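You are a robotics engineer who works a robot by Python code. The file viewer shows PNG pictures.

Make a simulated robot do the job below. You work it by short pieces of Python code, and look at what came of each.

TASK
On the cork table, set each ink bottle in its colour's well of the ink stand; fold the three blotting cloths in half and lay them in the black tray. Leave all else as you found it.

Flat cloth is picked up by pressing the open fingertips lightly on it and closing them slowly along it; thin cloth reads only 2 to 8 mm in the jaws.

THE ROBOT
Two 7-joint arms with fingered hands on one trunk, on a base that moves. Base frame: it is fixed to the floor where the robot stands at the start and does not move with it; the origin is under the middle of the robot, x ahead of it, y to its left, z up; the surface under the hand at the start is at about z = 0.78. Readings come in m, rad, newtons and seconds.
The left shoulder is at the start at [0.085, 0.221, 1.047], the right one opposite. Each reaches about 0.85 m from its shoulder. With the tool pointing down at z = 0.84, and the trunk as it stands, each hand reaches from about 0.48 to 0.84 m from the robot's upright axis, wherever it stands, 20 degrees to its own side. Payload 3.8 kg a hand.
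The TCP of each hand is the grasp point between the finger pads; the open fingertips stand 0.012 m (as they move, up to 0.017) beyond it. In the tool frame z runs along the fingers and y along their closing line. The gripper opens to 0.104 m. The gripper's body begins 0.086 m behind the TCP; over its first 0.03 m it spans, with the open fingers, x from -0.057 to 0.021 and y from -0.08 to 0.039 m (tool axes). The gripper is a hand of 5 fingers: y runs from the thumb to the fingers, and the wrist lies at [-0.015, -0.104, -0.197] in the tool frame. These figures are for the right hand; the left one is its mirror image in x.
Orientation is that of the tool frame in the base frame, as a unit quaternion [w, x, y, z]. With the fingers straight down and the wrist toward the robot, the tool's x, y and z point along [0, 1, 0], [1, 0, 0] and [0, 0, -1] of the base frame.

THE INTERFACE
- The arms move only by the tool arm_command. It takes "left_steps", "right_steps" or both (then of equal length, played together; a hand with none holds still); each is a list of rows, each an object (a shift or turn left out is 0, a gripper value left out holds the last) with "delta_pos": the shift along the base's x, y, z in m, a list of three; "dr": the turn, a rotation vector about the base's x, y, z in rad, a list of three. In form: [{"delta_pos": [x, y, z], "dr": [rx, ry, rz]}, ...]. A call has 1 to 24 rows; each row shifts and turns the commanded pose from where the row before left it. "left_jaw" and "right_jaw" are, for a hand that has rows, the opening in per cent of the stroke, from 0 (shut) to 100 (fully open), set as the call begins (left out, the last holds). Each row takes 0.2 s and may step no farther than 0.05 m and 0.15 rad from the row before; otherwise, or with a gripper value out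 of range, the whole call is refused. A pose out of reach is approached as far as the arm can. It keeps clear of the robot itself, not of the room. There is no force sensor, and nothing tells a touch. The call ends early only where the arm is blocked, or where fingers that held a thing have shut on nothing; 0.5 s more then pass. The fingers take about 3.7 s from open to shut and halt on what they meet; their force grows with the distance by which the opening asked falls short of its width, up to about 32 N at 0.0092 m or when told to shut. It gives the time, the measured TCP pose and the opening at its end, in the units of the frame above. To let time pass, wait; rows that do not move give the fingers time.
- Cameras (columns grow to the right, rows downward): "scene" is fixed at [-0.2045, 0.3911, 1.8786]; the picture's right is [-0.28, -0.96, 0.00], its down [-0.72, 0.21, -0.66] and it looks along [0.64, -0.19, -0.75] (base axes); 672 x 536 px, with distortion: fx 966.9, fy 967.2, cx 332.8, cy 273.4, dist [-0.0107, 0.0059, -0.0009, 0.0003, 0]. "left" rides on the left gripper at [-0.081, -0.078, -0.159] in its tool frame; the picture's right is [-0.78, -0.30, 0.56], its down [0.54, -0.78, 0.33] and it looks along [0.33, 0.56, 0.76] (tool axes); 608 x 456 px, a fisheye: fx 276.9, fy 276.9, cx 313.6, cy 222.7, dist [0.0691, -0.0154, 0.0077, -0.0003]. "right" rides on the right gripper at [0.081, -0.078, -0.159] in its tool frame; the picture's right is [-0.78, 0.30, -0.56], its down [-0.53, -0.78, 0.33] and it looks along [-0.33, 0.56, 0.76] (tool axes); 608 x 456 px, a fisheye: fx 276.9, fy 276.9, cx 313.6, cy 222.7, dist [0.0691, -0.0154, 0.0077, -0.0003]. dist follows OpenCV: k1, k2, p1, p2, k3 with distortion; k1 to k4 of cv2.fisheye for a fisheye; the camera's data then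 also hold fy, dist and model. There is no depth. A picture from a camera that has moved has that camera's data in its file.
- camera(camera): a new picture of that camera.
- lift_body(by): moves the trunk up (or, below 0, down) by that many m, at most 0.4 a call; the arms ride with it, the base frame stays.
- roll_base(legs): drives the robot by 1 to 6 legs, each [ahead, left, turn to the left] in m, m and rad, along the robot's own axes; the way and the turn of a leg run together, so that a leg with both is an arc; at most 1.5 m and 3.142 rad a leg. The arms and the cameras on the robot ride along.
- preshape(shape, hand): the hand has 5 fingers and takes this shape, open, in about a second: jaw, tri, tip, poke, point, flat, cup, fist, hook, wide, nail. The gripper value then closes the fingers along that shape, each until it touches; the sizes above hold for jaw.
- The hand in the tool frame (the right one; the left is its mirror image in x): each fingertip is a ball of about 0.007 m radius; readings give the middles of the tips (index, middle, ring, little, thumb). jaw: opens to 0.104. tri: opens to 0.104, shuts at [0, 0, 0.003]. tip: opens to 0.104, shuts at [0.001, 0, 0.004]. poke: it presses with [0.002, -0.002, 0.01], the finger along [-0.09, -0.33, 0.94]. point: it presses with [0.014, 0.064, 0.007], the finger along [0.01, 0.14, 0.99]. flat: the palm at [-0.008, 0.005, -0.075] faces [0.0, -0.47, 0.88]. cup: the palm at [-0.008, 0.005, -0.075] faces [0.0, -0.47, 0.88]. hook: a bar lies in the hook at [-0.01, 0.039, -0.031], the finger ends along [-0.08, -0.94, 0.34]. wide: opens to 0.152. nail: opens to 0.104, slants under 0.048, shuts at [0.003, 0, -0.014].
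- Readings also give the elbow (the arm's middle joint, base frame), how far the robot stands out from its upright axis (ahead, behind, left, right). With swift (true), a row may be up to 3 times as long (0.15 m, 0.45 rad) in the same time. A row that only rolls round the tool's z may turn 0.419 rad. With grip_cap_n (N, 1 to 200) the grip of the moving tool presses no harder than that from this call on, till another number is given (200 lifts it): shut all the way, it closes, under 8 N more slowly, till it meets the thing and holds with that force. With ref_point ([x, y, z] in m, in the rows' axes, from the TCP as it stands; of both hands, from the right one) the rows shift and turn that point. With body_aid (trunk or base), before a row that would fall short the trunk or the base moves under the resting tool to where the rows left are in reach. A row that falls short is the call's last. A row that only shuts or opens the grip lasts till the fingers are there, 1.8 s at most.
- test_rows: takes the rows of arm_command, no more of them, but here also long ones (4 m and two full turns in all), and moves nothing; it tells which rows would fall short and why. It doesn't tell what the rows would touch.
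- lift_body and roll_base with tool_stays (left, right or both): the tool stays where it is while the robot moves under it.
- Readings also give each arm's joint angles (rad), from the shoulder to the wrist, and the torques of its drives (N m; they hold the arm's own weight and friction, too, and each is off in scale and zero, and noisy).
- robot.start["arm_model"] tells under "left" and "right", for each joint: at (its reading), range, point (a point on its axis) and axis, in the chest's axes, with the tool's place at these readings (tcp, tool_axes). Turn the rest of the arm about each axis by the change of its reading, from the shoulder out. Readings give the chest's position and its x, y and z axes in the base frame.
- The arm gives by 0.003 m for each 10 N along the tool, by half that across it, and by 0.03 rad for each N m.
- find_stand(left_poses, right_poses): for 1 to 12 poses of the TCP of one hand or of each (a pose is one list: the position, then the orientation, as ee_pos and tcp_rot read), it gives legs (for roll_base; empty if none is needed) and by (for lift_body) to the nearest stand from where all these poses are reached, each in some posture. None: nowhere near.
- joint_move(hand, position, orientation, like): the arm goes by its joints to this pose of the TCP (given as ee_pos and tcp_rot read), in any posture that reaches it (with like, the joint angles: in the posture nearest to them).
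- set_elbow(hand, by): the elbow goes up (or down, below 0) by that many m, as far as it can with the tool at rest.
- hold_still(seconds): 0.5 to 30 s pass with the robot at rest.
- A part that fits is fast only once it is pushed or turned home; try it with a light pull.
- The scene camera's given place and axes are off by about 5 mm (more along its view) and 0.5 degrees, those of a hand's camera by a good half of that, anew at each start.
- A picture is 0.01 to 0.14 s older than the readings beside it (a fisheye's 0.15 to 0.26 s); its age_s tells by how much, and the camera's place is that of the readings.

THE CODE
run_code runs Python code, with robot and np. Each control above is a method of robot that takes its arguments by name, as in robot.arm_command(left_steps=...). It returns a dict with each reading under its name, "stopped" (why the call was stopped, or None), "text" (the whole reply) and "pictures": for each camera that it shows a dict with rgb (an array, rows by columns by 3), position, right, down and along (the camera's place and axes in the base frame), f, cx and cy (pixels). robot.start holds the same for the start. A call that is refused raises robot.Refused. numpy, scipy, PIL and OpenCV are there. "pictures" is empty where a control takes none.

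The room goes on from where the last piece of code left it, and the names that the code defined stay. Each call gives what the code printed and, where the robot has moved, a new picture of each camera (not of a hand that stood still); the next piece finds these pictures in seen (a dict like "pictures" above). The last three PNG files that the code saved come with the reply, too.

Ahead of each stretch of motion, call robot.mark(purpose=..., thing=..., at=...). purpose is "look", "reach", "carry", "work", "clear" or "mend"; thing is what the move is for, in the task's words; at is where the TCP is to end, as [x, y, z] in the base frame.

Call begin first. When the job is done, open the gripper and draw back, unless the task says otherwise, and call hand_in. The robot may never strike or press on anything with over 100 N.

Request:
begin()

```text
The code runs in /workdir/runs/start0.
t: 0.0
left_ee_pos: [0.4512, 0.3889, 1.0095]
left_tcp_rot: [-0.004, 0.705, 0.709, 0.0]
left_grip_width: 0.1036
left_shape: jaw
left_fingertips: [[-0.0063, 0.0582, 0.003], [0.0111, 0.0586, 0.0035], [0.0286, 0.0593, 0.0002], [0.0436, 0.0574, -0.0188], [-0.0007, -0.0588, 0.0019]]
left_joint angles: [0.796, 0.984, 0.33, 2.115, 1.124, -2.012, 0.311]
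left_joint torques: [8.07, 8.29, 4.17, 1.62, -0.25, 0.6, 0.0]
left_elbow: [0.1868, 0.47, 0.9291]
right_ee_pos: [0.5925, -0.0592, 0.9797]
right_tcp_rot: [-0.002, 0.706, 0.708, 0.003]
right_grip_width: 0.1036
right_shape: jaw
right_fingertips: [[0.006, 0.0579, 0.0026], [-0.0105, 0.0589, 0.0041], [-0.0282, 0.0589, 0.0003], [-0.0432, 0.0559, -0.0187], [0.0001, -0.0589, 0.002]]
right_joint angles: [1.751, 0.513, -1.094, 1.731, 0.963, -1.707, 1.023]
right_joint torques: [16.1, -1.6, 7.36, 1.3, -0.62, 0.63, -0.16]
right_elbow: [0.3519, -0.3418, 1.0371]
trunk travel left (down, up): [-0.137, 0.319]
robot x, y, heading: [-0.0031, 0.0028, -0.0]
stands out: [0.67, 0.32, 0.54, 0.42]
chest position: [0.0466, 0.0002, 1.0572]
chest axes: [[0.9648, 0.0, -0.2632], [0.0, 1.0, -0.0001], [0.2632, 0.0001, 0.9648]]
at 0 s; pictures: scene, right, left
```

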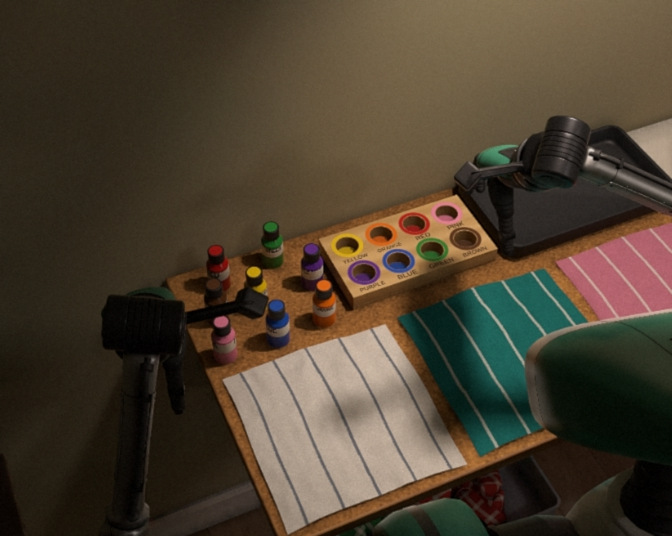

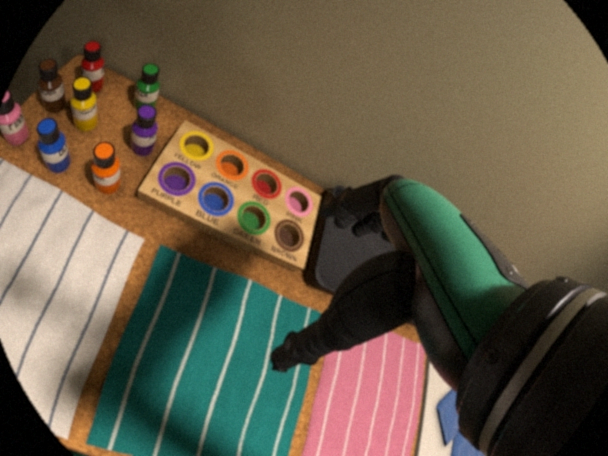

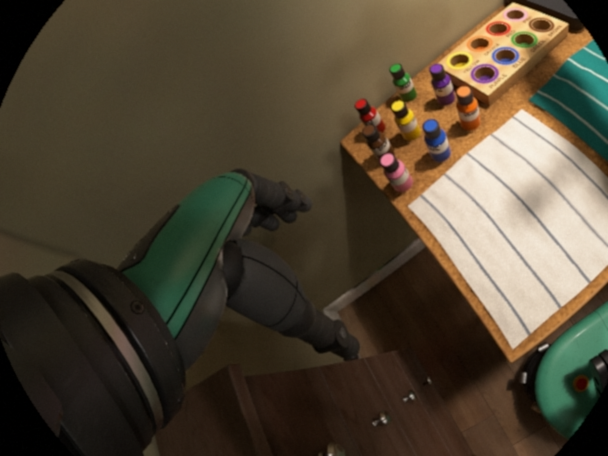

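```python
import numpy as np, cv2, os
from PIL import Image
print(robot.start.keys())
P=robot.start['pictures']
for k,v in P.items():
    print(k,{a:(b if a!='rgb' else b.shape) for a,b in v.items()})
print(robot.start['arm_model'])
for k,v in P.items():
    im=Image.fromarray(v['rgb']); im.resize((im.width*2,im.height*2),Image.BICUBIC).save(f's0_{k}.png')
print(os.getcwd(), os.listdir('.'))
```

```text
dict_keys(['stopped', 'text', 't', 'left_ee_pos', 'left_tcp_rot', 'left_grip_width', 'left_shape', 'left_fingertips', 'left_joint angles', 'left_joint torques', 'left_elbow', 'right_ee_pos', 'right_tcp_rot', 'right_grip_width', 'right_shape', 'right_fingertips', 'right_joint angles', 'right_joint torques', 'right_elbow', 'trunk travel left (down, up)', 'robot x, y, heading', 'stands out', 'chest position', 'chest axes', 'pictures', 'arm_model'])
scene {'position': array([-0.2045,  0.3911,  1.8786]), 'right': array([-0.2813, -0.9596,  0.    ]), 'down': array([-0.7188,  0.2107, -0.6625]), 'along': array([ 0.6358, -0.1864, -0.749 ]), 'f': 966.9, 'cx': 332.8, 'cy': 273.4, 'fy': 967.2, 'dist': array([-0.0107,  0.0059, -0.0009,  0.0003,  0.    ]), 'model': 'radial', 'age_s': 0.08, 'rgb': (536, 672, 3)}
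right {'position': array([0.5142, 0.0198, 1.1385]), 'right': array([ 0.298 , -0.7789,  0.5518]), 'down': array([-0.7754, -0.5347, -0.336 ]), 'along': array([ 0.5567, -0.3277, -0.7633]), 'f': 276.9, 'cx': 313.6, 'cy': 222.7, 'fy': 276.9, 'dist': array([ 0.0691, -0.0154,  0.0077, -0.0003]), 'model': 'fisheye', 'age_s': 0.227, 'rgb': (456, 608, 3)}
left {'position': array([0.3745, 0.3067, 1.1688]), 'right': array([-0.2951, -0.7751, -0.5587]), 'down': array([-0.7819,  0.532 , -0.325 ]), 'along': array([ 0.5492,  0.3409, -0.7631]), 'f': 276.9, 'cx': 313.6, 'cy': 222.7, 'fy': 276.9, 'dist': array([ 0.0691, -0.0154,  0.0077, -0.0003]), 'model': 'fisheye', 'age_s': 0.204, 'rgb': (456, 608, 3)}
{'left': {'at': [0.79674, 0.98506, 0.32917, 2.11534, 1.12382, -2.01202, 0.31015], 'range': [[-1.15192, 2.96706], [-0.40143, 2.56563], [-2.56563, 2.56563], [0.03491, 2.51327], [-2.86234, 2.86234], [-2.00713, 2.00713], [-3.00197, 3.00197]], 'point': [[0.0396, 0.152, 0.0002], [0.0396, 0.221, 0.0002], [0.0742, 0.294, -0.0336], [0.1689, 0.4697, -0.087], [0.2067, 0.4642, 0.0152], [0.2504, 0.402, 0.2248], [0.2937, 0.4024, 0.1909]], 'axis': [[0.0, -1.0, -0.0001], [0.6989, 0.0, 0.7153], [-0.3953, -0.8334, 0.3862], [0.79, -0.523, -0.3199], [-0.196, 0.279, -0.9401], [-0.1823, -0.9523, -0.2446], [-0.7875, -0.0075, 0.6162]], 'slides': [False, False, False, False, False, False, False], 'tcp': [0.4023, 0.3886, 0.0612], 'tool_axes': [[-0.006, 1.0, 0.0045], [0.9661, 0.0047, 0.2581], [0.2581, 0.0059, -0.9661]]}, 'right': {'at': [1.75039, 0.51295, -1.09362, 1.73189, 0.96342, -1.70763, 1.02224], 'range': [[-1.15192, 2.96706], [-0.40143, 2.56563], [-2.56563, 2.56563], [0.03491, 2.51327], [-2.86234, 2.86234], [-2.00713, 2.00713], [-3.00197, 3.00197]], 'point': [[0.0396, -0.1522, 0.0002], [0.0396, -0.2212, 0.0002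], [0.1147, -0.2642, 0.0138], [0.3002, -0.3416, 0.0614], [0.3484, -0.2638, 0.1207], [0.394, -0.0759, 0.2318], [0.4376, -0.0755, 0.1982]], 'axis': [[0.0, -1.0, -0.0001], [0.179, 0.0001, -0.9838], [0.8572, -0.4908, 0.1559], [-0.3807, -0.4002, 0.8336], [0.2048, 0.8426, 0.4981], [0.5232, -0.5243, 0.6718], [0.7915, 0.0069, -0.6111]], 'slides': [False, False, False, False, False, False, False], 'tcp': [0.5468, -0.0593, 0.0693], 'tool_axes': [[-0.0035, 1.0, 0.0068], [0.9644, 0.0016, 0.2644], [0.2644, 0.0074, -0.9644]]}}
/workdir/runs/start0 ['now.json', '.link', '.new', '.mark', 's0_right.png', '.shown', 's0_scene.png', 'printed.txt', 'pics', 's0_left.png']
at 0 s; pictures: s0_scene.png, s0_right.png, s0_left.png
```

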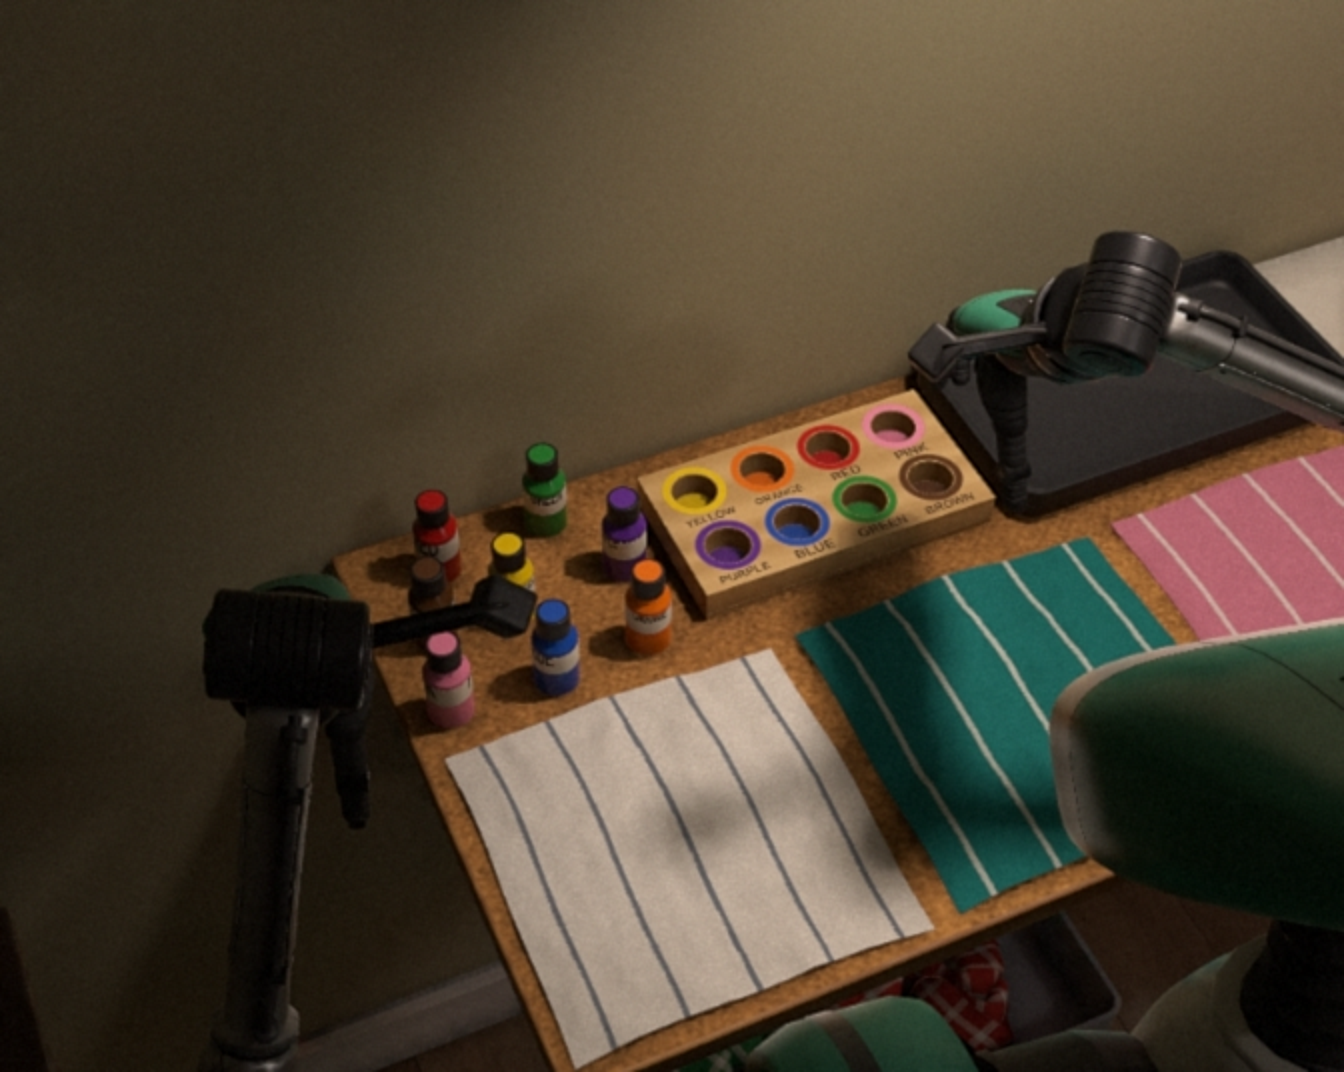

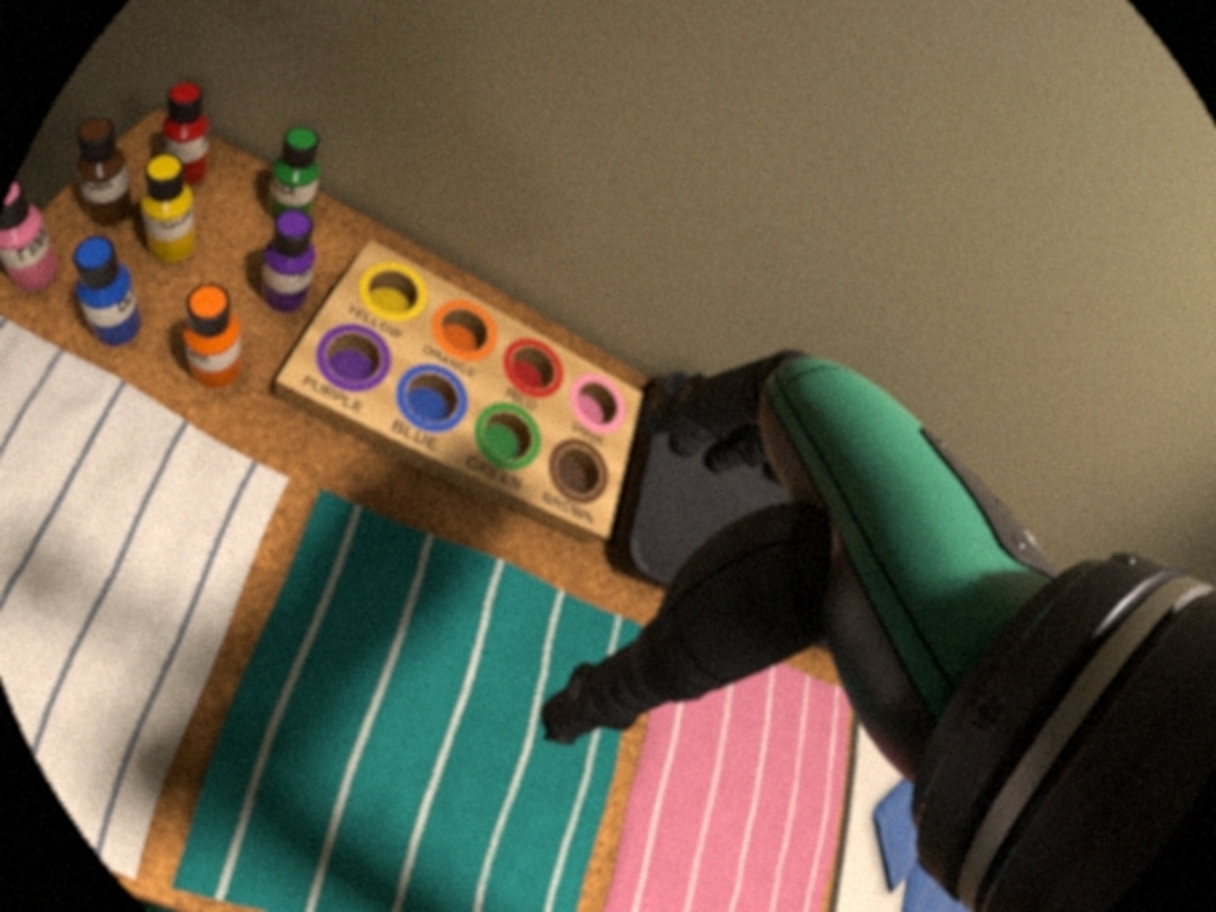

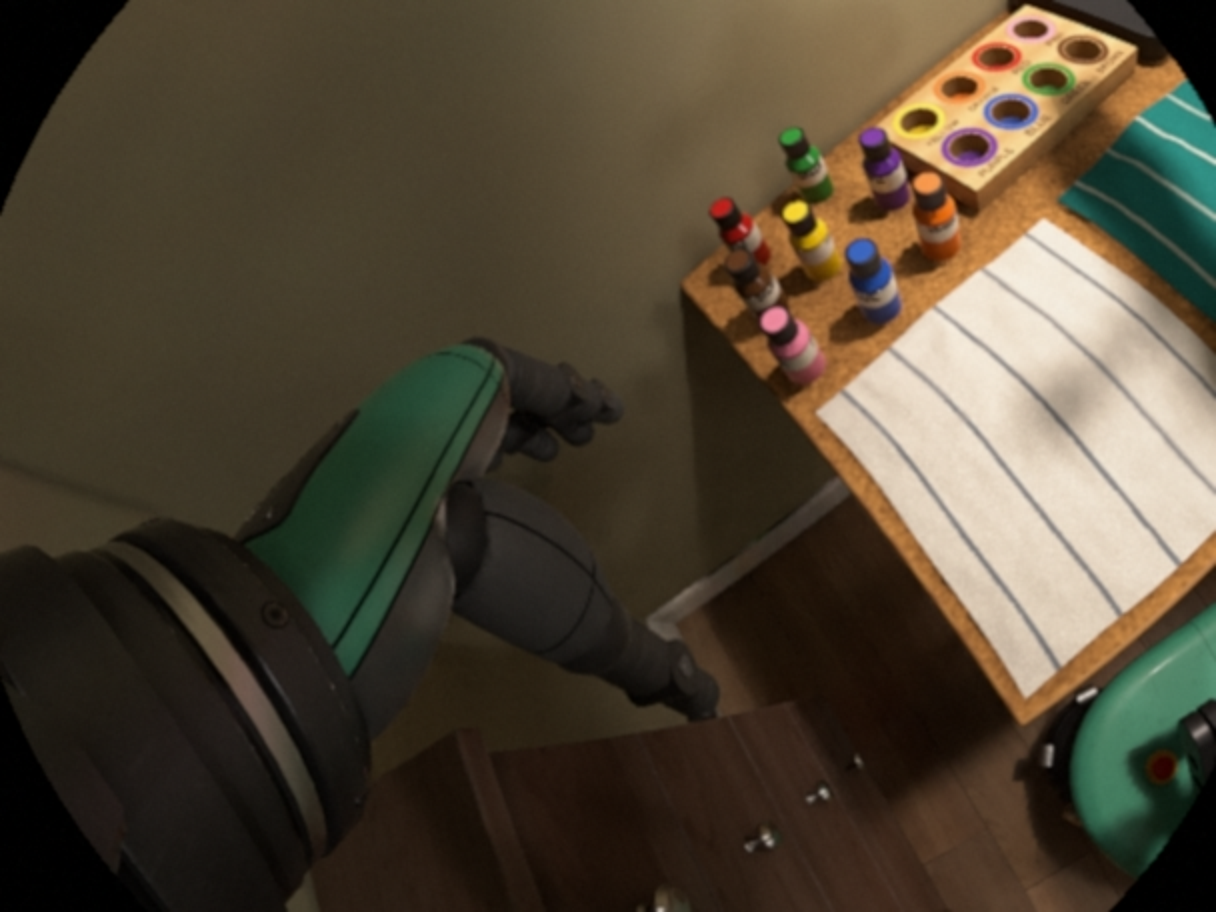

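```python
helpers = r'''
import numpy as np, cv2
from PIL import Image, ImageDraw
from scipy.spatial.transform import Rotation as Rot
def camR(c):
    R=np.stack([c['right'],c['down'],c['along']],1).astype(float)
    U,_,Vt=np.linalg.svd(R); return U@Vt
def Kof(c): return np.array([[c['f'],0,c['cx']],[0,c.get('fy',c['f']),c['cy']],[0,0,1.]])
def rays(c,uv):
    uv=np.atleast_2d(np.array(uv,float))
    if c['model']=='fisheye':
        x=(uv[:,0]-c['cx'])/c['f']; y=(uv[:,1]-c['cy'])/c['fy']
        td=np.hypot(x,y); th=td.copy(); k=c['dist']
        for _ in range(20):
            f=th*(1+k[0]*th**2+k[1]*th**4+k[2]*th**6+k[3]*th**8)-td
            df=1+3*k[0]*th**2+5*k[1]*th**4+7*k[2]*th**6+9*k[3]*th**8
            th-=f/df
        s=np.sin(th)/np.maximum(td,1e-9)
        d=np.stack([x*s,y*s,np.cos(th)],1)
    else:
        p=cv2.undistortPoints(uv.reshape(-1,1,2),Kof(c),np.array(c['dist'],float)).reshape(-1,2)
        d=np.c_[p,np.ones(len(p))]; d/=np.linalg.norm(d,axis=1)[:,None]
    return d@camR(c).T
def proj(c,X):
    X=np.atleast_2d(np.array(X,float)); p=(X-c['position'])@camR(c)
    if c['model']=='fisheye':
        r=np.hypot(p[:,0],p[:,1]); th=np.arctan2(r,p[:,2]); k=c['dist']
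        td=th*(1+k[0]*th**2+k[1]*th**4+k[2]*th**6+k[3]*th**8)
        s=td/np.maximum(r,1e-9)
        return np.stack([c['cx']+c['f']*p[:,0]*s,c['cy']+c['fy']*p[:,1]*s],1)
    x=p[:,0]/p[:,2]; y=p[:,1]/p[:,2]; k1,k2,p1,p2,k3=c['dist']; r2=x*x+y*y
    a=1+k1*r2+k2*r2**2+k3*r2**3
    xd=x*a+2*p1*x*y+p2*(r2+2*x*x); yd=y*a+p1*(r2+2*y*y)+2*p2*x*y
    return np.stack([c['cx']+c['f']*xd,c['cy']+c['fy']*yd],1)
def onz(c,uv,z):
    d=rays(c,uv); t=(z-c['position'][2])/d[:,2]; return c['position']+d*t[:,None]
def tri(obs):
    A=np.zeros((3,3)); b=np.zeros(3); L=[]
    for c,uv in obs:
        d=rays(c,uv)[0]; M=np.eye(3)-np.outer(d,d); A+=M; b+=M@c['position']; L.append((M,c['position']))
    X=np.linalg.solve(A,b); return X,[float(np.linalg.norm(M@(X-p))) for M,p in L]
def crop(c,box,s,name,gamma=0.8,grid=20,pts=None):
    im=c['rgb'] if isinstance(c,dict) else c
    x0,y0,x1,y1=box
    a=(255*(im[y0:y1,x0:x1]/255.)**gamma).astype(np.uint8)
    I=Image.fromarray(a).resize((a.shape[1]*s,a.shape[0]*s),Image.BICUBIC); D=ImageDraw.Draw(I)
    if grid:
        for x in range((x0//grid+1)*grid,x1,grid):
            X=(x-x0+.5)*s; D.line([X,0,X,8],fill=(0,255,255)); D.text((X+2,8),str(x),fill=(0,255,255))
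        for y in range((y0//grid+1)*grid,y1,grid):
            Y=(y-y0+.5)*s; D.line([0,Y,8,Y],fill=(0,255,255)); D.text((10,Y-5),str(y),fill=(0,255,255))
    if pts is not None:
        for u,v in pts:
            X=(u-x0+.5)*s; Y=(v-y0+.5)*s; D.ellipse([X-1.5,Y-1.5,X+1.5,Y+1.5],fill=(0,255,255))
    I.save(name); return I
def ortho(c,xr,yr,z,res=0.001,gamma=0.8):
    # top view: up = +x, left = +y
    xs=np.arange(xr[1],xr[0],-res); ys=np.arange(yr[1],yr[0],-res)
    X,Y=np.meshgrid(xs,ys,indexing='ij'); Pn=np.stack([X.ravel(),Y.ravel(),np.full(X.size,z)],1)
    uv=proj(c,Pn).astype(np.float32).reshape(len(xs),len(ys),2)
    a=cv2.remap(c['rgb'],uv[...,0],uv[...,1],cv2.INTER_CUBIC)
    return (255*(a/255.)**gamma).astype(np.uint8)
def ortho_save(c,xr,yr,z,name,res=0.001,step=0.05,pts=None,gamma=0.8):
    a=ortho(c,xr,yr,z,res,gamma); I=Image.fromarray(a); D=ImageDraw.Draw(I,'RGBA')
    for x in np.arange(np.ceil(xr[0]/step)*step,xr[1],step):
        r=(xr[1]-x)/res; D.line([0,r,I.width,r],fill=(0,255,255,60)); D.text((2,r),f'{x:.2f}',fill=(0,255,255))
    for y in np.arange(np.ceil(yr[0]/step)*step,yr[1],step):
        q=(yr[1]-y)/res; D.line([q,0,q,I.height],fill=(0,255,255,60)); D.text((q+2,2),f'{y:.2f}',fill=(0,255,255))
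    if pts is not None:
        for p in pts:
            r=(xr[1]-p[0])/res; q=(yr[1]-p[1])/res; D.ellipse([q-2,r-2,q+2,r+2],fill=(255,0,0))
    I.save(name); return I
def q2R(q): return Rot.from_quat([q[1],q[2],q[3],q[0]]).as_matrix()
def R2q(R):
    q=Rot.from_matrix(R).as_quat(); return [float(q[3]),float(q[0]),float(q[1]),float(q[2])]
'''
open('helpers.py','w').write(helpers); exec(helpers)
np.set_printoptions(precision=4,suppress=True,linewidth=160)
S0,R0,L0=P['scene'],P['right'],P['left']
crop(S0,(150,180,520,380),4,'a.png'); crop(R0,(0,30,340,290),4,'b.png'); crop(L0,(330,0,608,220),5,'c.png')
```

```text
at 0 s; pictures: a.png, b.png, c.png
```

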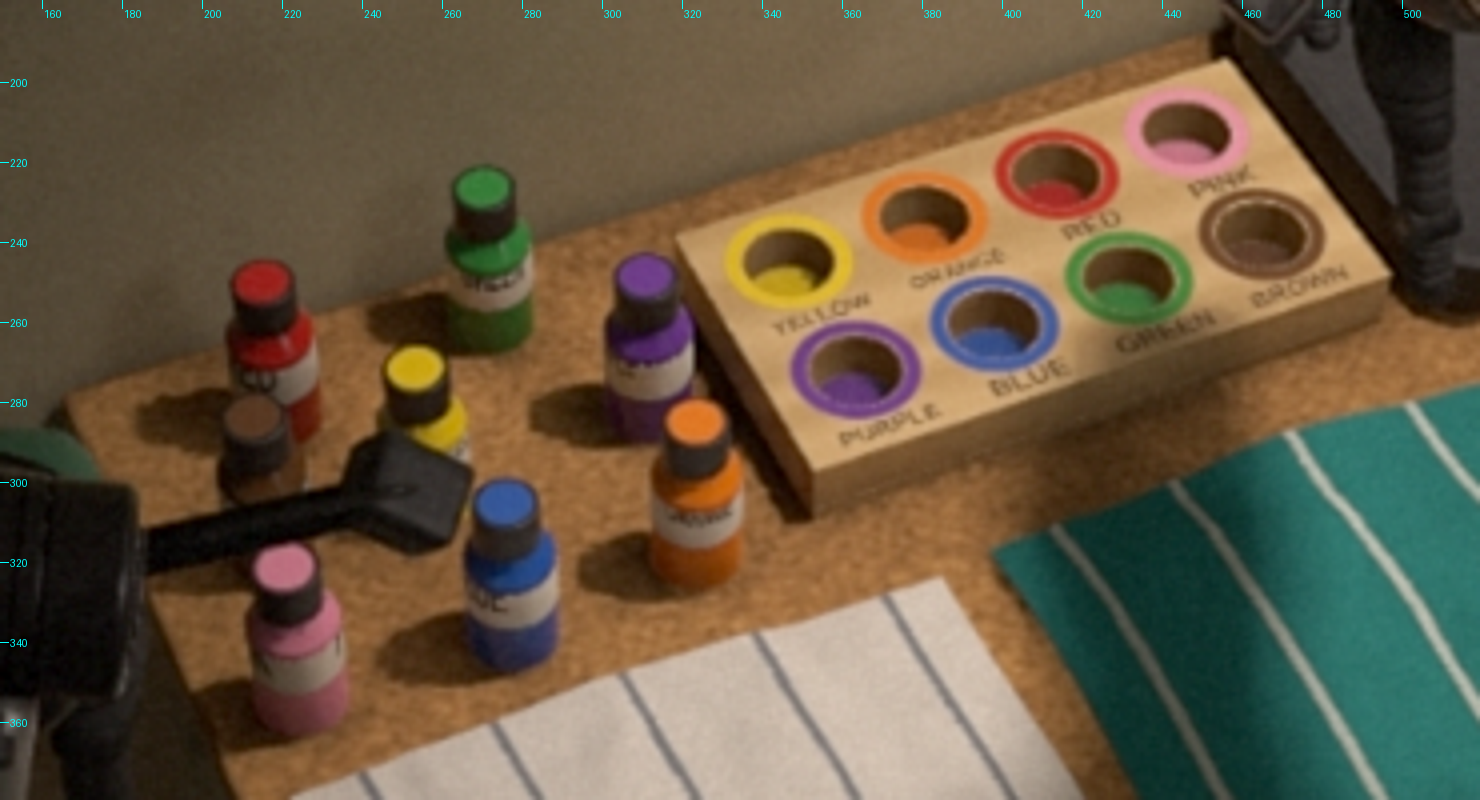

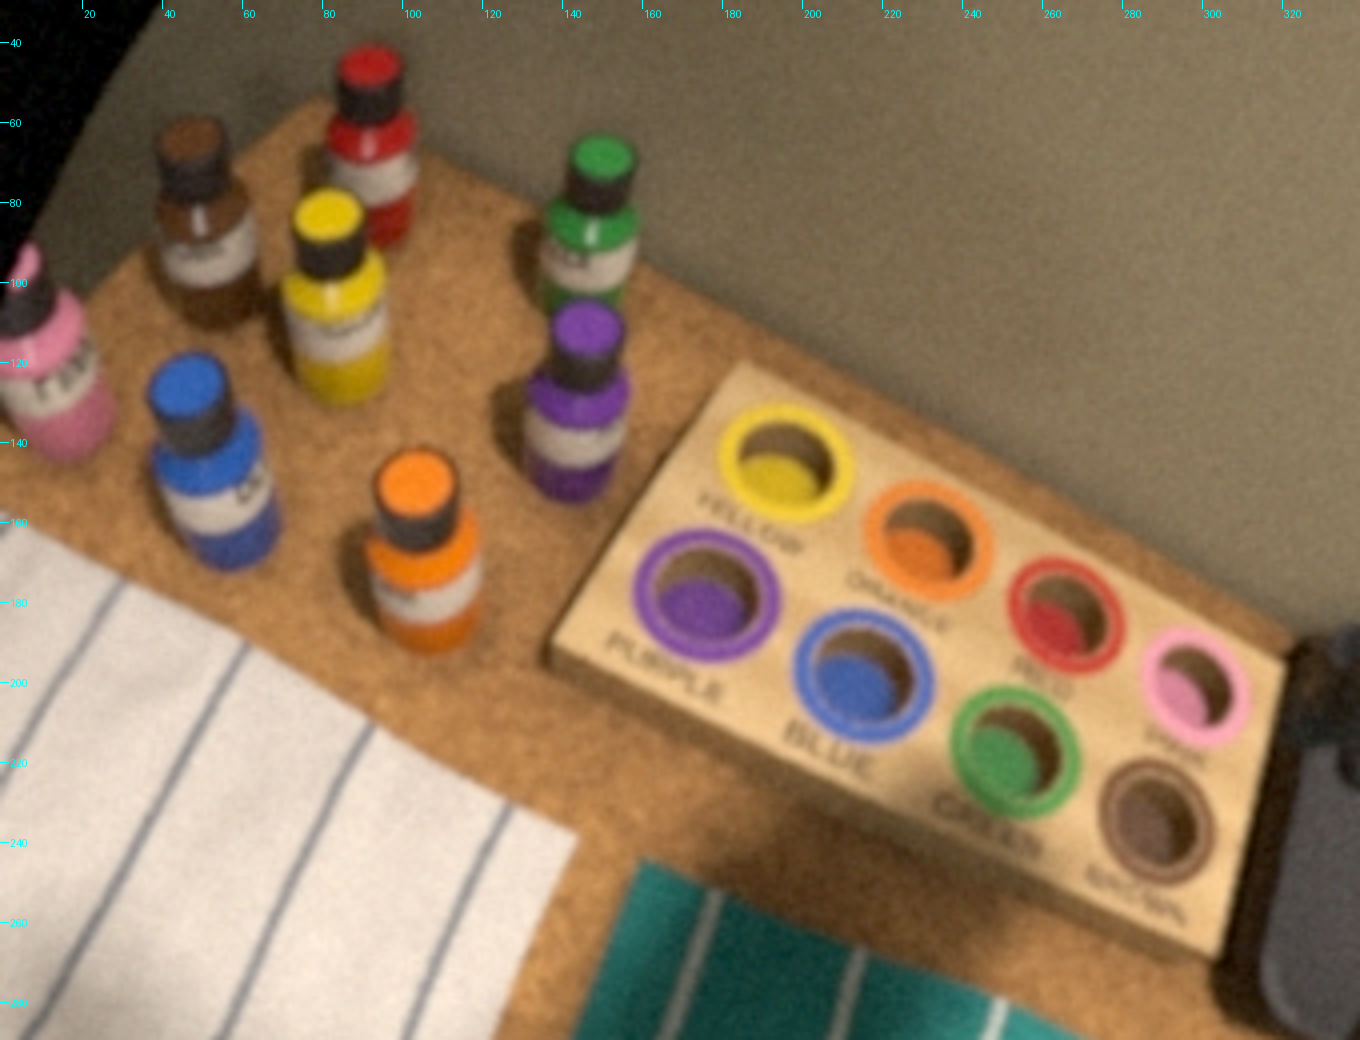

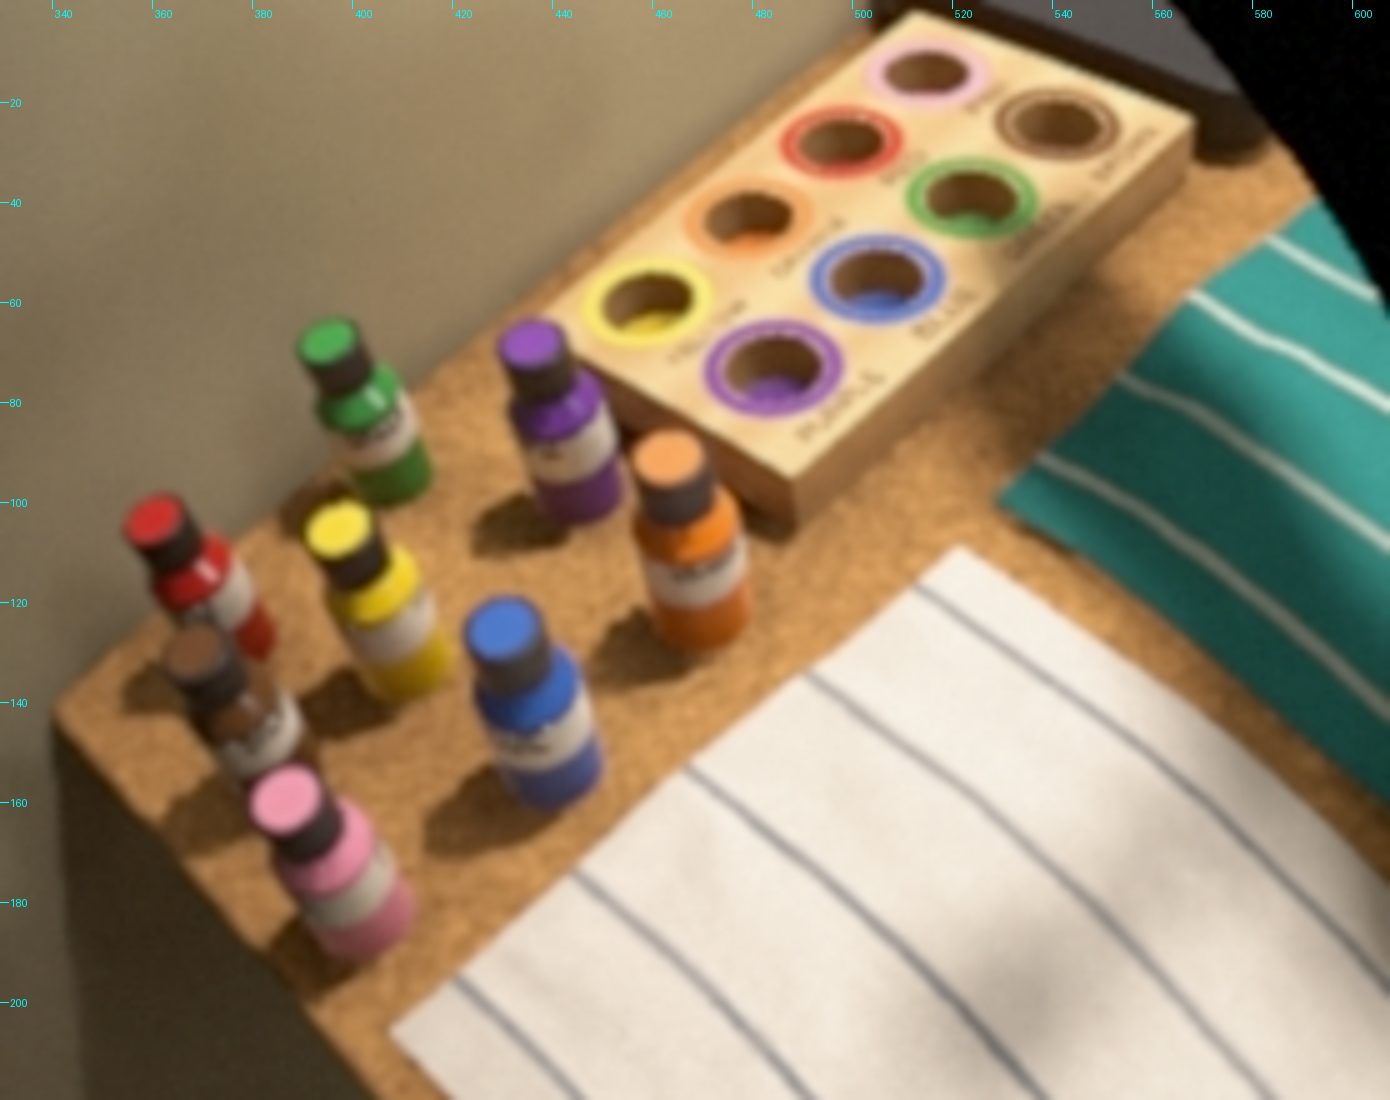

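```python
def cS(x,y): return (150+x/4-.5,180+y/4-.5)
def cR(x,y): return (0+x/4-.5,30+y/4-.5)
def cL(x,y): return (330+x/5-.5,0+y/5-.5)
F={ # scene, right, left
'b_red':(cS(263,282),cR(370,65),cL(155,520)),
'b_green':(cS(484,188),cR(603,157),cL(328,341)),
'b_purple':(cS(646,275),cR(587,326),cL(532,344)),
'b_yellow':(cS(415,368),cR(328,214),cL(338,528)),
'b_brown':(cS(255,417),cR(191,142),cL(197,655)),
'b_orange':(cS(695,422),cR(416,483),cL(669,458)),
'b_blue':(cS(505,503),cR(188,385),cL(503,628)),
'b_pink':(cS(285,567),None,cL(286,799)),
'w_yellow':(cS(789,261),cR(786,462),cL(648,303)),
'w_orange':(cS(925,217),cR(929,540),cL(749,217)),
'w_red':(cS(1057,174),cR(1066,616),cL(841,142)),
'w_pink':(cS(1187,132),cR(1195,686),cL(927,73)),
'w_purple':(cS(856,370),cR(707,595),cL(774,368)),
'w_blue':(cS(994,323),cR(864,676),cL(878,279)),
'w_green':(cS(1129,278),cR(1015,752),cL(971,198)),
'w_brown':(cS(1261,233),cR(1156,821),cL(1057,124)),
's_fl':(cS(815,472),cR(551,643),cL(793,476)),
's_fr':(cS(1391,274),cR(1220,958),cL(1194,120)),
's_br':(cS(1227,58),cR(1285,662),cL(917,10)),
's_bl':(cS(677,237),cR(742,362),None),
'white_br':(cS(941,577),cR(579,836),cL(960,545)),
'teal_bl':(cS(993,551),cR(642,857),cL(997,499)),
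'white_bl':(cS(290,797),None,cL(389,1030)),
'tab_bl':(cS(67,400),cR(318,97),cL(52,712)),
'st1':(cS(885,596),cR(511,802),cL(915,586)),
'st2':(cS(755,633),cR(374,724),cL(806,674)),
'st3':(cS(622,674),cR(250,644),cL(686,766)),
'st4':(cS(494,724),cR(126,582),cL(573,872)),
}
for k,o in F.items():
    ob=[(c,uv) for c,uv in zip((S0,R0,L0),o) if uv is not None]
    X,e=tri(ob)
    s=''
    if o[1] is not None and o[2] is not None:
        X2,e2=tri([(R0,o[1]),(L0,o[2])]); s=f'{X2} {np.array(e2)}'
    print(k,X,np.array(e),s)
```

```text
b_red [0.7509 0.288  0.8575] [0.0019 0.0016 0.0032] [0.7511 0.289  0.8561] [0.0023 0.0023]
b_green [0.7769 0.2001 0.8549] [0.002  0.0013 0.0027] [0.777  0.2009 0.8537] [0.0018 0.0018]
b_purple [0.7172 0.1547 0.8544] [0.0027 0.0008 0.0028] [0.7171 0.1555 0.8527] [0.0014 0.0014]
b_yellow [0.695  0.245  0.8573] [0.002  0.0004 0.0022] [0.6951 0.2458 0.8558] [0.0011 0.0011]
b_brown [0.6873 0.3039 0.8574] [0.0028 0.0006 0.0032] [0.6873 0.3051 0.8553] [0.0017 0.0017]
b_orange [0.6437 0.1567 0.8552] [0.0028 0.001  0.002 ] [0.6435 0.1573 0.8531] [0.0001 0.0001]
b_blue [0.6256 0.2294 0.8573] [0.0024 0.0004 0.0021] [0.6254 0.2303 0.8554] [0.0005 0.0005]
b_pink [0.5996 0.3083 0.8826] [0.0016 0.0016] 
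w_yellow [0.7539 0.0885 0.8045] [0.0026 0.0006 0.0022] [0.7535 0.0889 0.803 ] [0.0009 0.0009]
w_orange [0.763  0.0303 0.8029] [0.0023 0.0008 0.0014] [0.7624 0.0304 0.8019] [0.0003 0.0003]
w_red [ 0.7732 -0.0281  0.7997] [0.0025 0.0014 0.0011] [ 0.7725 -0.0285  0.7986] [0.0002 0.0002]
w_pink [ 0.7824 -0.0868  0.798 ] [0.0027 0.0017 0.0012] [ 0.7826 -0.0884  0.796 ] [0.0002 0.0002]
w_purple [0.6927 0.0807 0.8053] [0.0028 0.0014 0.0017] [0.6925 0.0808 0.8032] [0.0002 0.0002]
w_blue [0.7017 0.0228 0.8033] [0.0032 0.002  0.0015] [0.7015 0.0225 0.8009] [0.0005 0.0005]
w_green [ 0.7109 -0.0352  0.8012] [0.0033 0.0025 0.0012] [ 0.7109 -0.0363  0.7985] [0.001 0.001]
w_brown [ 0.719  -0.0929  0.8009] [0.0036 0.003  0.0013] [ 0.72   -0.0956  0.7968] [0.0011 0.0011]
s_fl [0.648  0.1105 0.8081] [0.0026 0.002  0.0015] [0.6479 0.1107 0.8057] [0.0009 0.0009]
s_fr [ 0.6846 -0.1338  0.8013] [0.0044 0.0051 0.0022] [ 0.6884 -0.1415  0.7921] [0.0022 0.0022]
s_br [ 0.8166 -0.1174  0.8004] [0.0026 0.0018 0.0021] [ 0.8188 -0.1206  0.7975] [0.0012 0.0012]
s_bl [0.7763 0.1257 0.8092] [0.0005 0.0005] 
white_br [0.6103 0.0734 0.7793] [0.0028 0.0022 0.0018] [0.6103 0.0731 0.7758] [0.001 0.001]
teal_bl [0.6146 0.0524 0.7822] [0.0026 0.0019 0.0017] [0.6146 0.0521 0.779 ] [0.0009 0.0009]
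white_bl [0.5695 0.3209 0.8006] [0.0001 0.0001] 
tab_bl [0.7872 0.3636 0.7787] [0.0014 0.0022 0.0029] [0.7887 0.3653 0.7766] [0.0023 0.0023]
st1 [0.6066 0.0967 0.781 ] [0.0028 0.0017 0.0021] [0.6067 0.0969 0.7775] [0.0007 0.0007]
st2 [0.6017 0.1468 0.7836] [0.0028 0.0017 0.0021] [0.6016 0.1474 0.7801] [0.0006 0.0006]
st3 [0.5986 0.1969 0.7832] [0.0021 0.0012 0.0016] [0.5986 0.1976 0.7807] [0.0005 0.0005]
st4 [0.5896 0.2458 0.784 ] [0.002  0.0013 0.0017] [0.5896 0.2468 0.7813] [0.0005 0.0005]
at 0 s; pictures: none, as the robot has not moved
```

```python
from scipy.optimize import least_squares
def adj(c,d):
    R=Rot.from_rotvec(d[3:]).as_matrix()@camR(c); o=dict(c); o['position']=c['position']+d[:3]
    o['right'],o['down'],o['along']=R[:,0],R[:,1],R[:,2]; return o
names=list(F)
def grp(k): return 0 if k.startswith('b_') else 1 if k[:2] in('w_','s_') else 2 if k=='tab_bl' else 3
X0=np.array([tri([(c,uv) for c,uv in zip((S0,R0,L0),F[k]) if uv is not None])[0] for k in names])
def res(p):
    cams=[adj(c,p[6*i:6*i+6]) for i,c in enumerate((S0,R0,L0))]; zs=p[18:22]; X=p[22:].reshape(-1,3); r=[]
    for k,x in zip(names,X):
        for c,uv in zip(cams,F[k]):
            if uv is not None: r+=list((proj(c,x)[0]-uv)/(0.3 if grp(k)<2 and k[0]!='s' else 0.6))
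        r.append((x[2]-zs[grp(k)])/(0.0002 if grp(k)<3 else 0.002))
    r.append((zs[3]-zs[2]-0.002)/0.001)
    r+=list(p[:3]/0.005)+list(p[3:6]/0.007)
    for i in(1,2): r+=list(p[6*i:6*i+3]/0.004)+list(p[6*i+3:6*i+6]/0.008)
    return np.array(r)
sol=least_squares(res,np.r_[np.zeros(18),[.855,.803,.779,.781],X0.ravel()])
p=sol.x; print(sol.cost,p[:18].reshape(3,6),p[18:22])
XB=dict(zip(names,p[22:].reshape(-1,3)))
for k in names: print(k,XB[k])
dS=p[:6]; S0a,R0a,L0a=[adj(c,p[6*i:6*i+6]) for i,c in enumerate((S0,R0,L0))]
zt=p[20]
ortho_save(S0a,(0.2,1.0),(-0.75,0.5),zt+0.001,'a.png'); ortho_save(R0a,(0.2,1.0),(-0.75,0.5),zt+0.001,'b.png'); ortho_save(L0a,(0.2,1.0),(-0.3,0.9),zt+0.001,'c.png')
```

```text
20.242732611214816 [[-0.0006 -0.0015 -0.0004  0.0023  0.0021 -0.0026]
 [ 0.0026  0.0019 -0.0038 -0.0004  0.0079  0.0016]
 [-0.0022 -0.0009  0.004  -0.0009  0.0012 -0.0046]] [0.8576 0.811  0.7805 0.7832]
b_red [0.7475 0.2858 0.8576]
b_green [0.7705 0.1981 0.8576]
b_purple [0.7113 0.1532 0.8576]
b_yellow [0.692  0.2429 0.8576]
b_brown [0.6848 0.3016 0.8575]
b_orange [0.6396 0.155  0.8575]
b_blue [0.6232 0.2275 0.8575]
b_pink [0.6173 0.3056 0.8576]
w_yellow [0.7447 0.0885 0.811 ]
w_orange [0.752 0.032 0.811]
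w_red [ 0.7591 -0.0239  0.811 ]
w_pink [ 0.7664 -0.0799  0.811 ]
w_purple [0.6855 0.0806 0.811 ]
w_blue [0.6927 0.0244 0.811 ]
w_green [ 0.7    -0.0315  0.811 ]
w_brown [ 0.7074 -0.0874  0.811 ]
s_fl [0.6432 0.1095 0.811 ]
s_fr [ 0.6743 -0.1278  0.811 ]
s_br [ 0.8015 -0.1105  0.811 ]
s_bl [0.7693 0.1253 0.811 ]
white_br [0.6059 0.073  0.7826]
teal_bl [0.6104 0.0522 0.7848]
white_bl [0.5777 0.3192 0.7831]
tab_bl [0.7824 0.3608 0.7805]
st1 [0.6028 0.0959 0.7834]
st2 [0.5987 0.1456 0.7844]
st3 [0.596  0.1954 0.7835]
st4 [0.5875 0.2443 0.7834]
at 0 s; pictures: a.png, b.png, c.png
```

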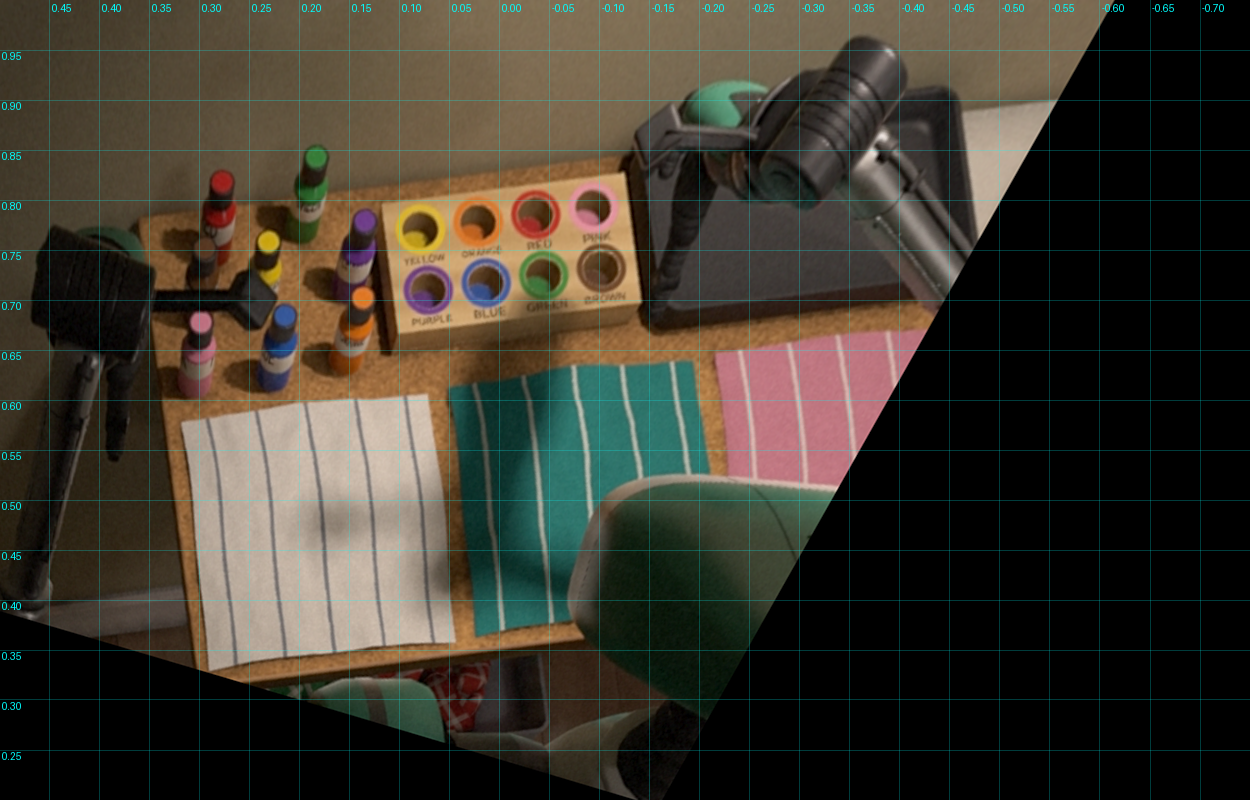

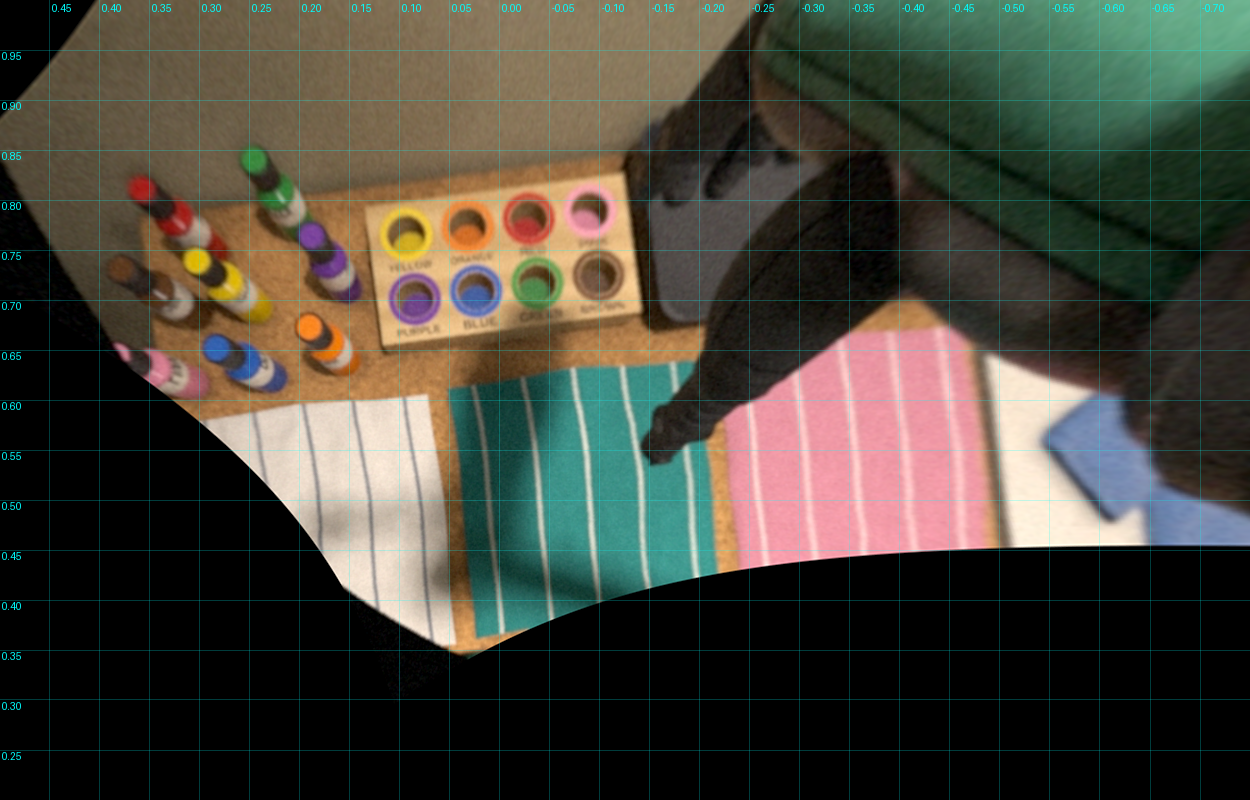

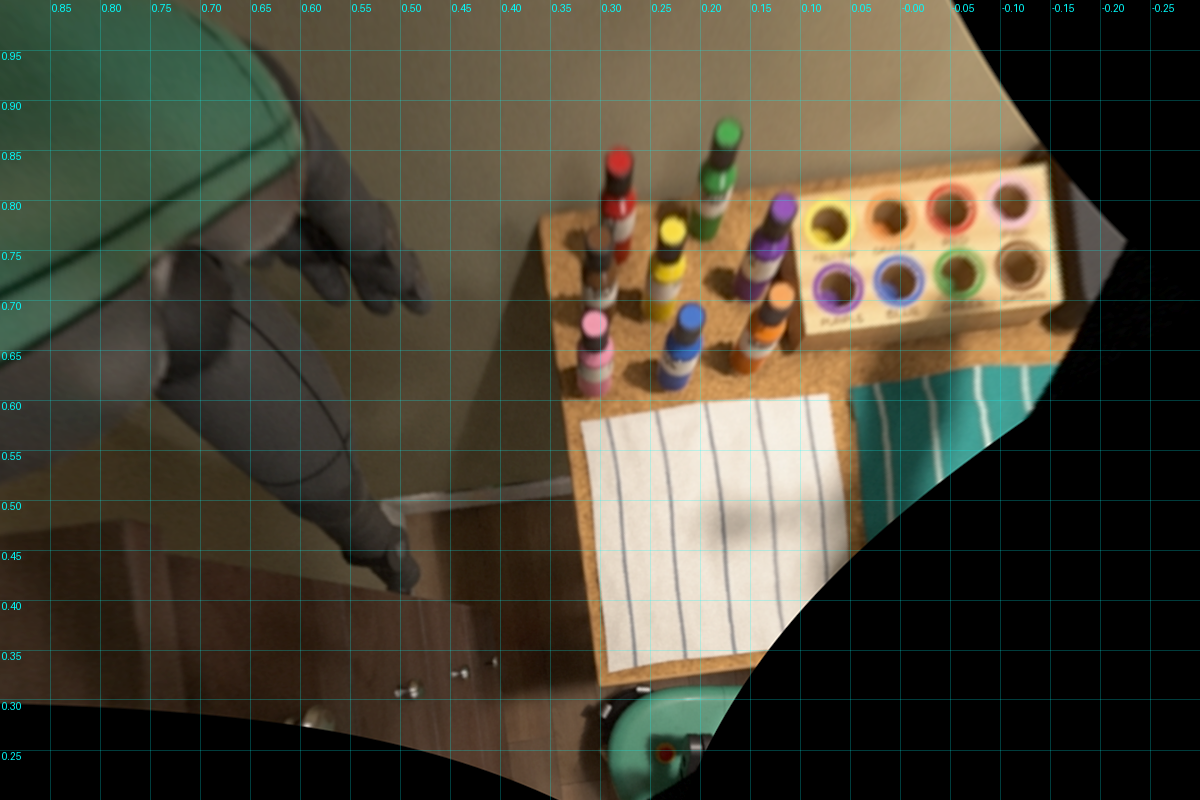

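```python
crop(L0,(290,200,450,340),7,'a.png',gamma=0.55)
ortho_save(R0a,(0.62,0.83),(-0.15,0.14),0.811,'b.png',res=0.0002,step=0.01)
crop(S0,(195,210,345,375),7,'c.png',gamma=0.65)
```

```text
at 0 s; pictures: a.png, b.png, c.png
```

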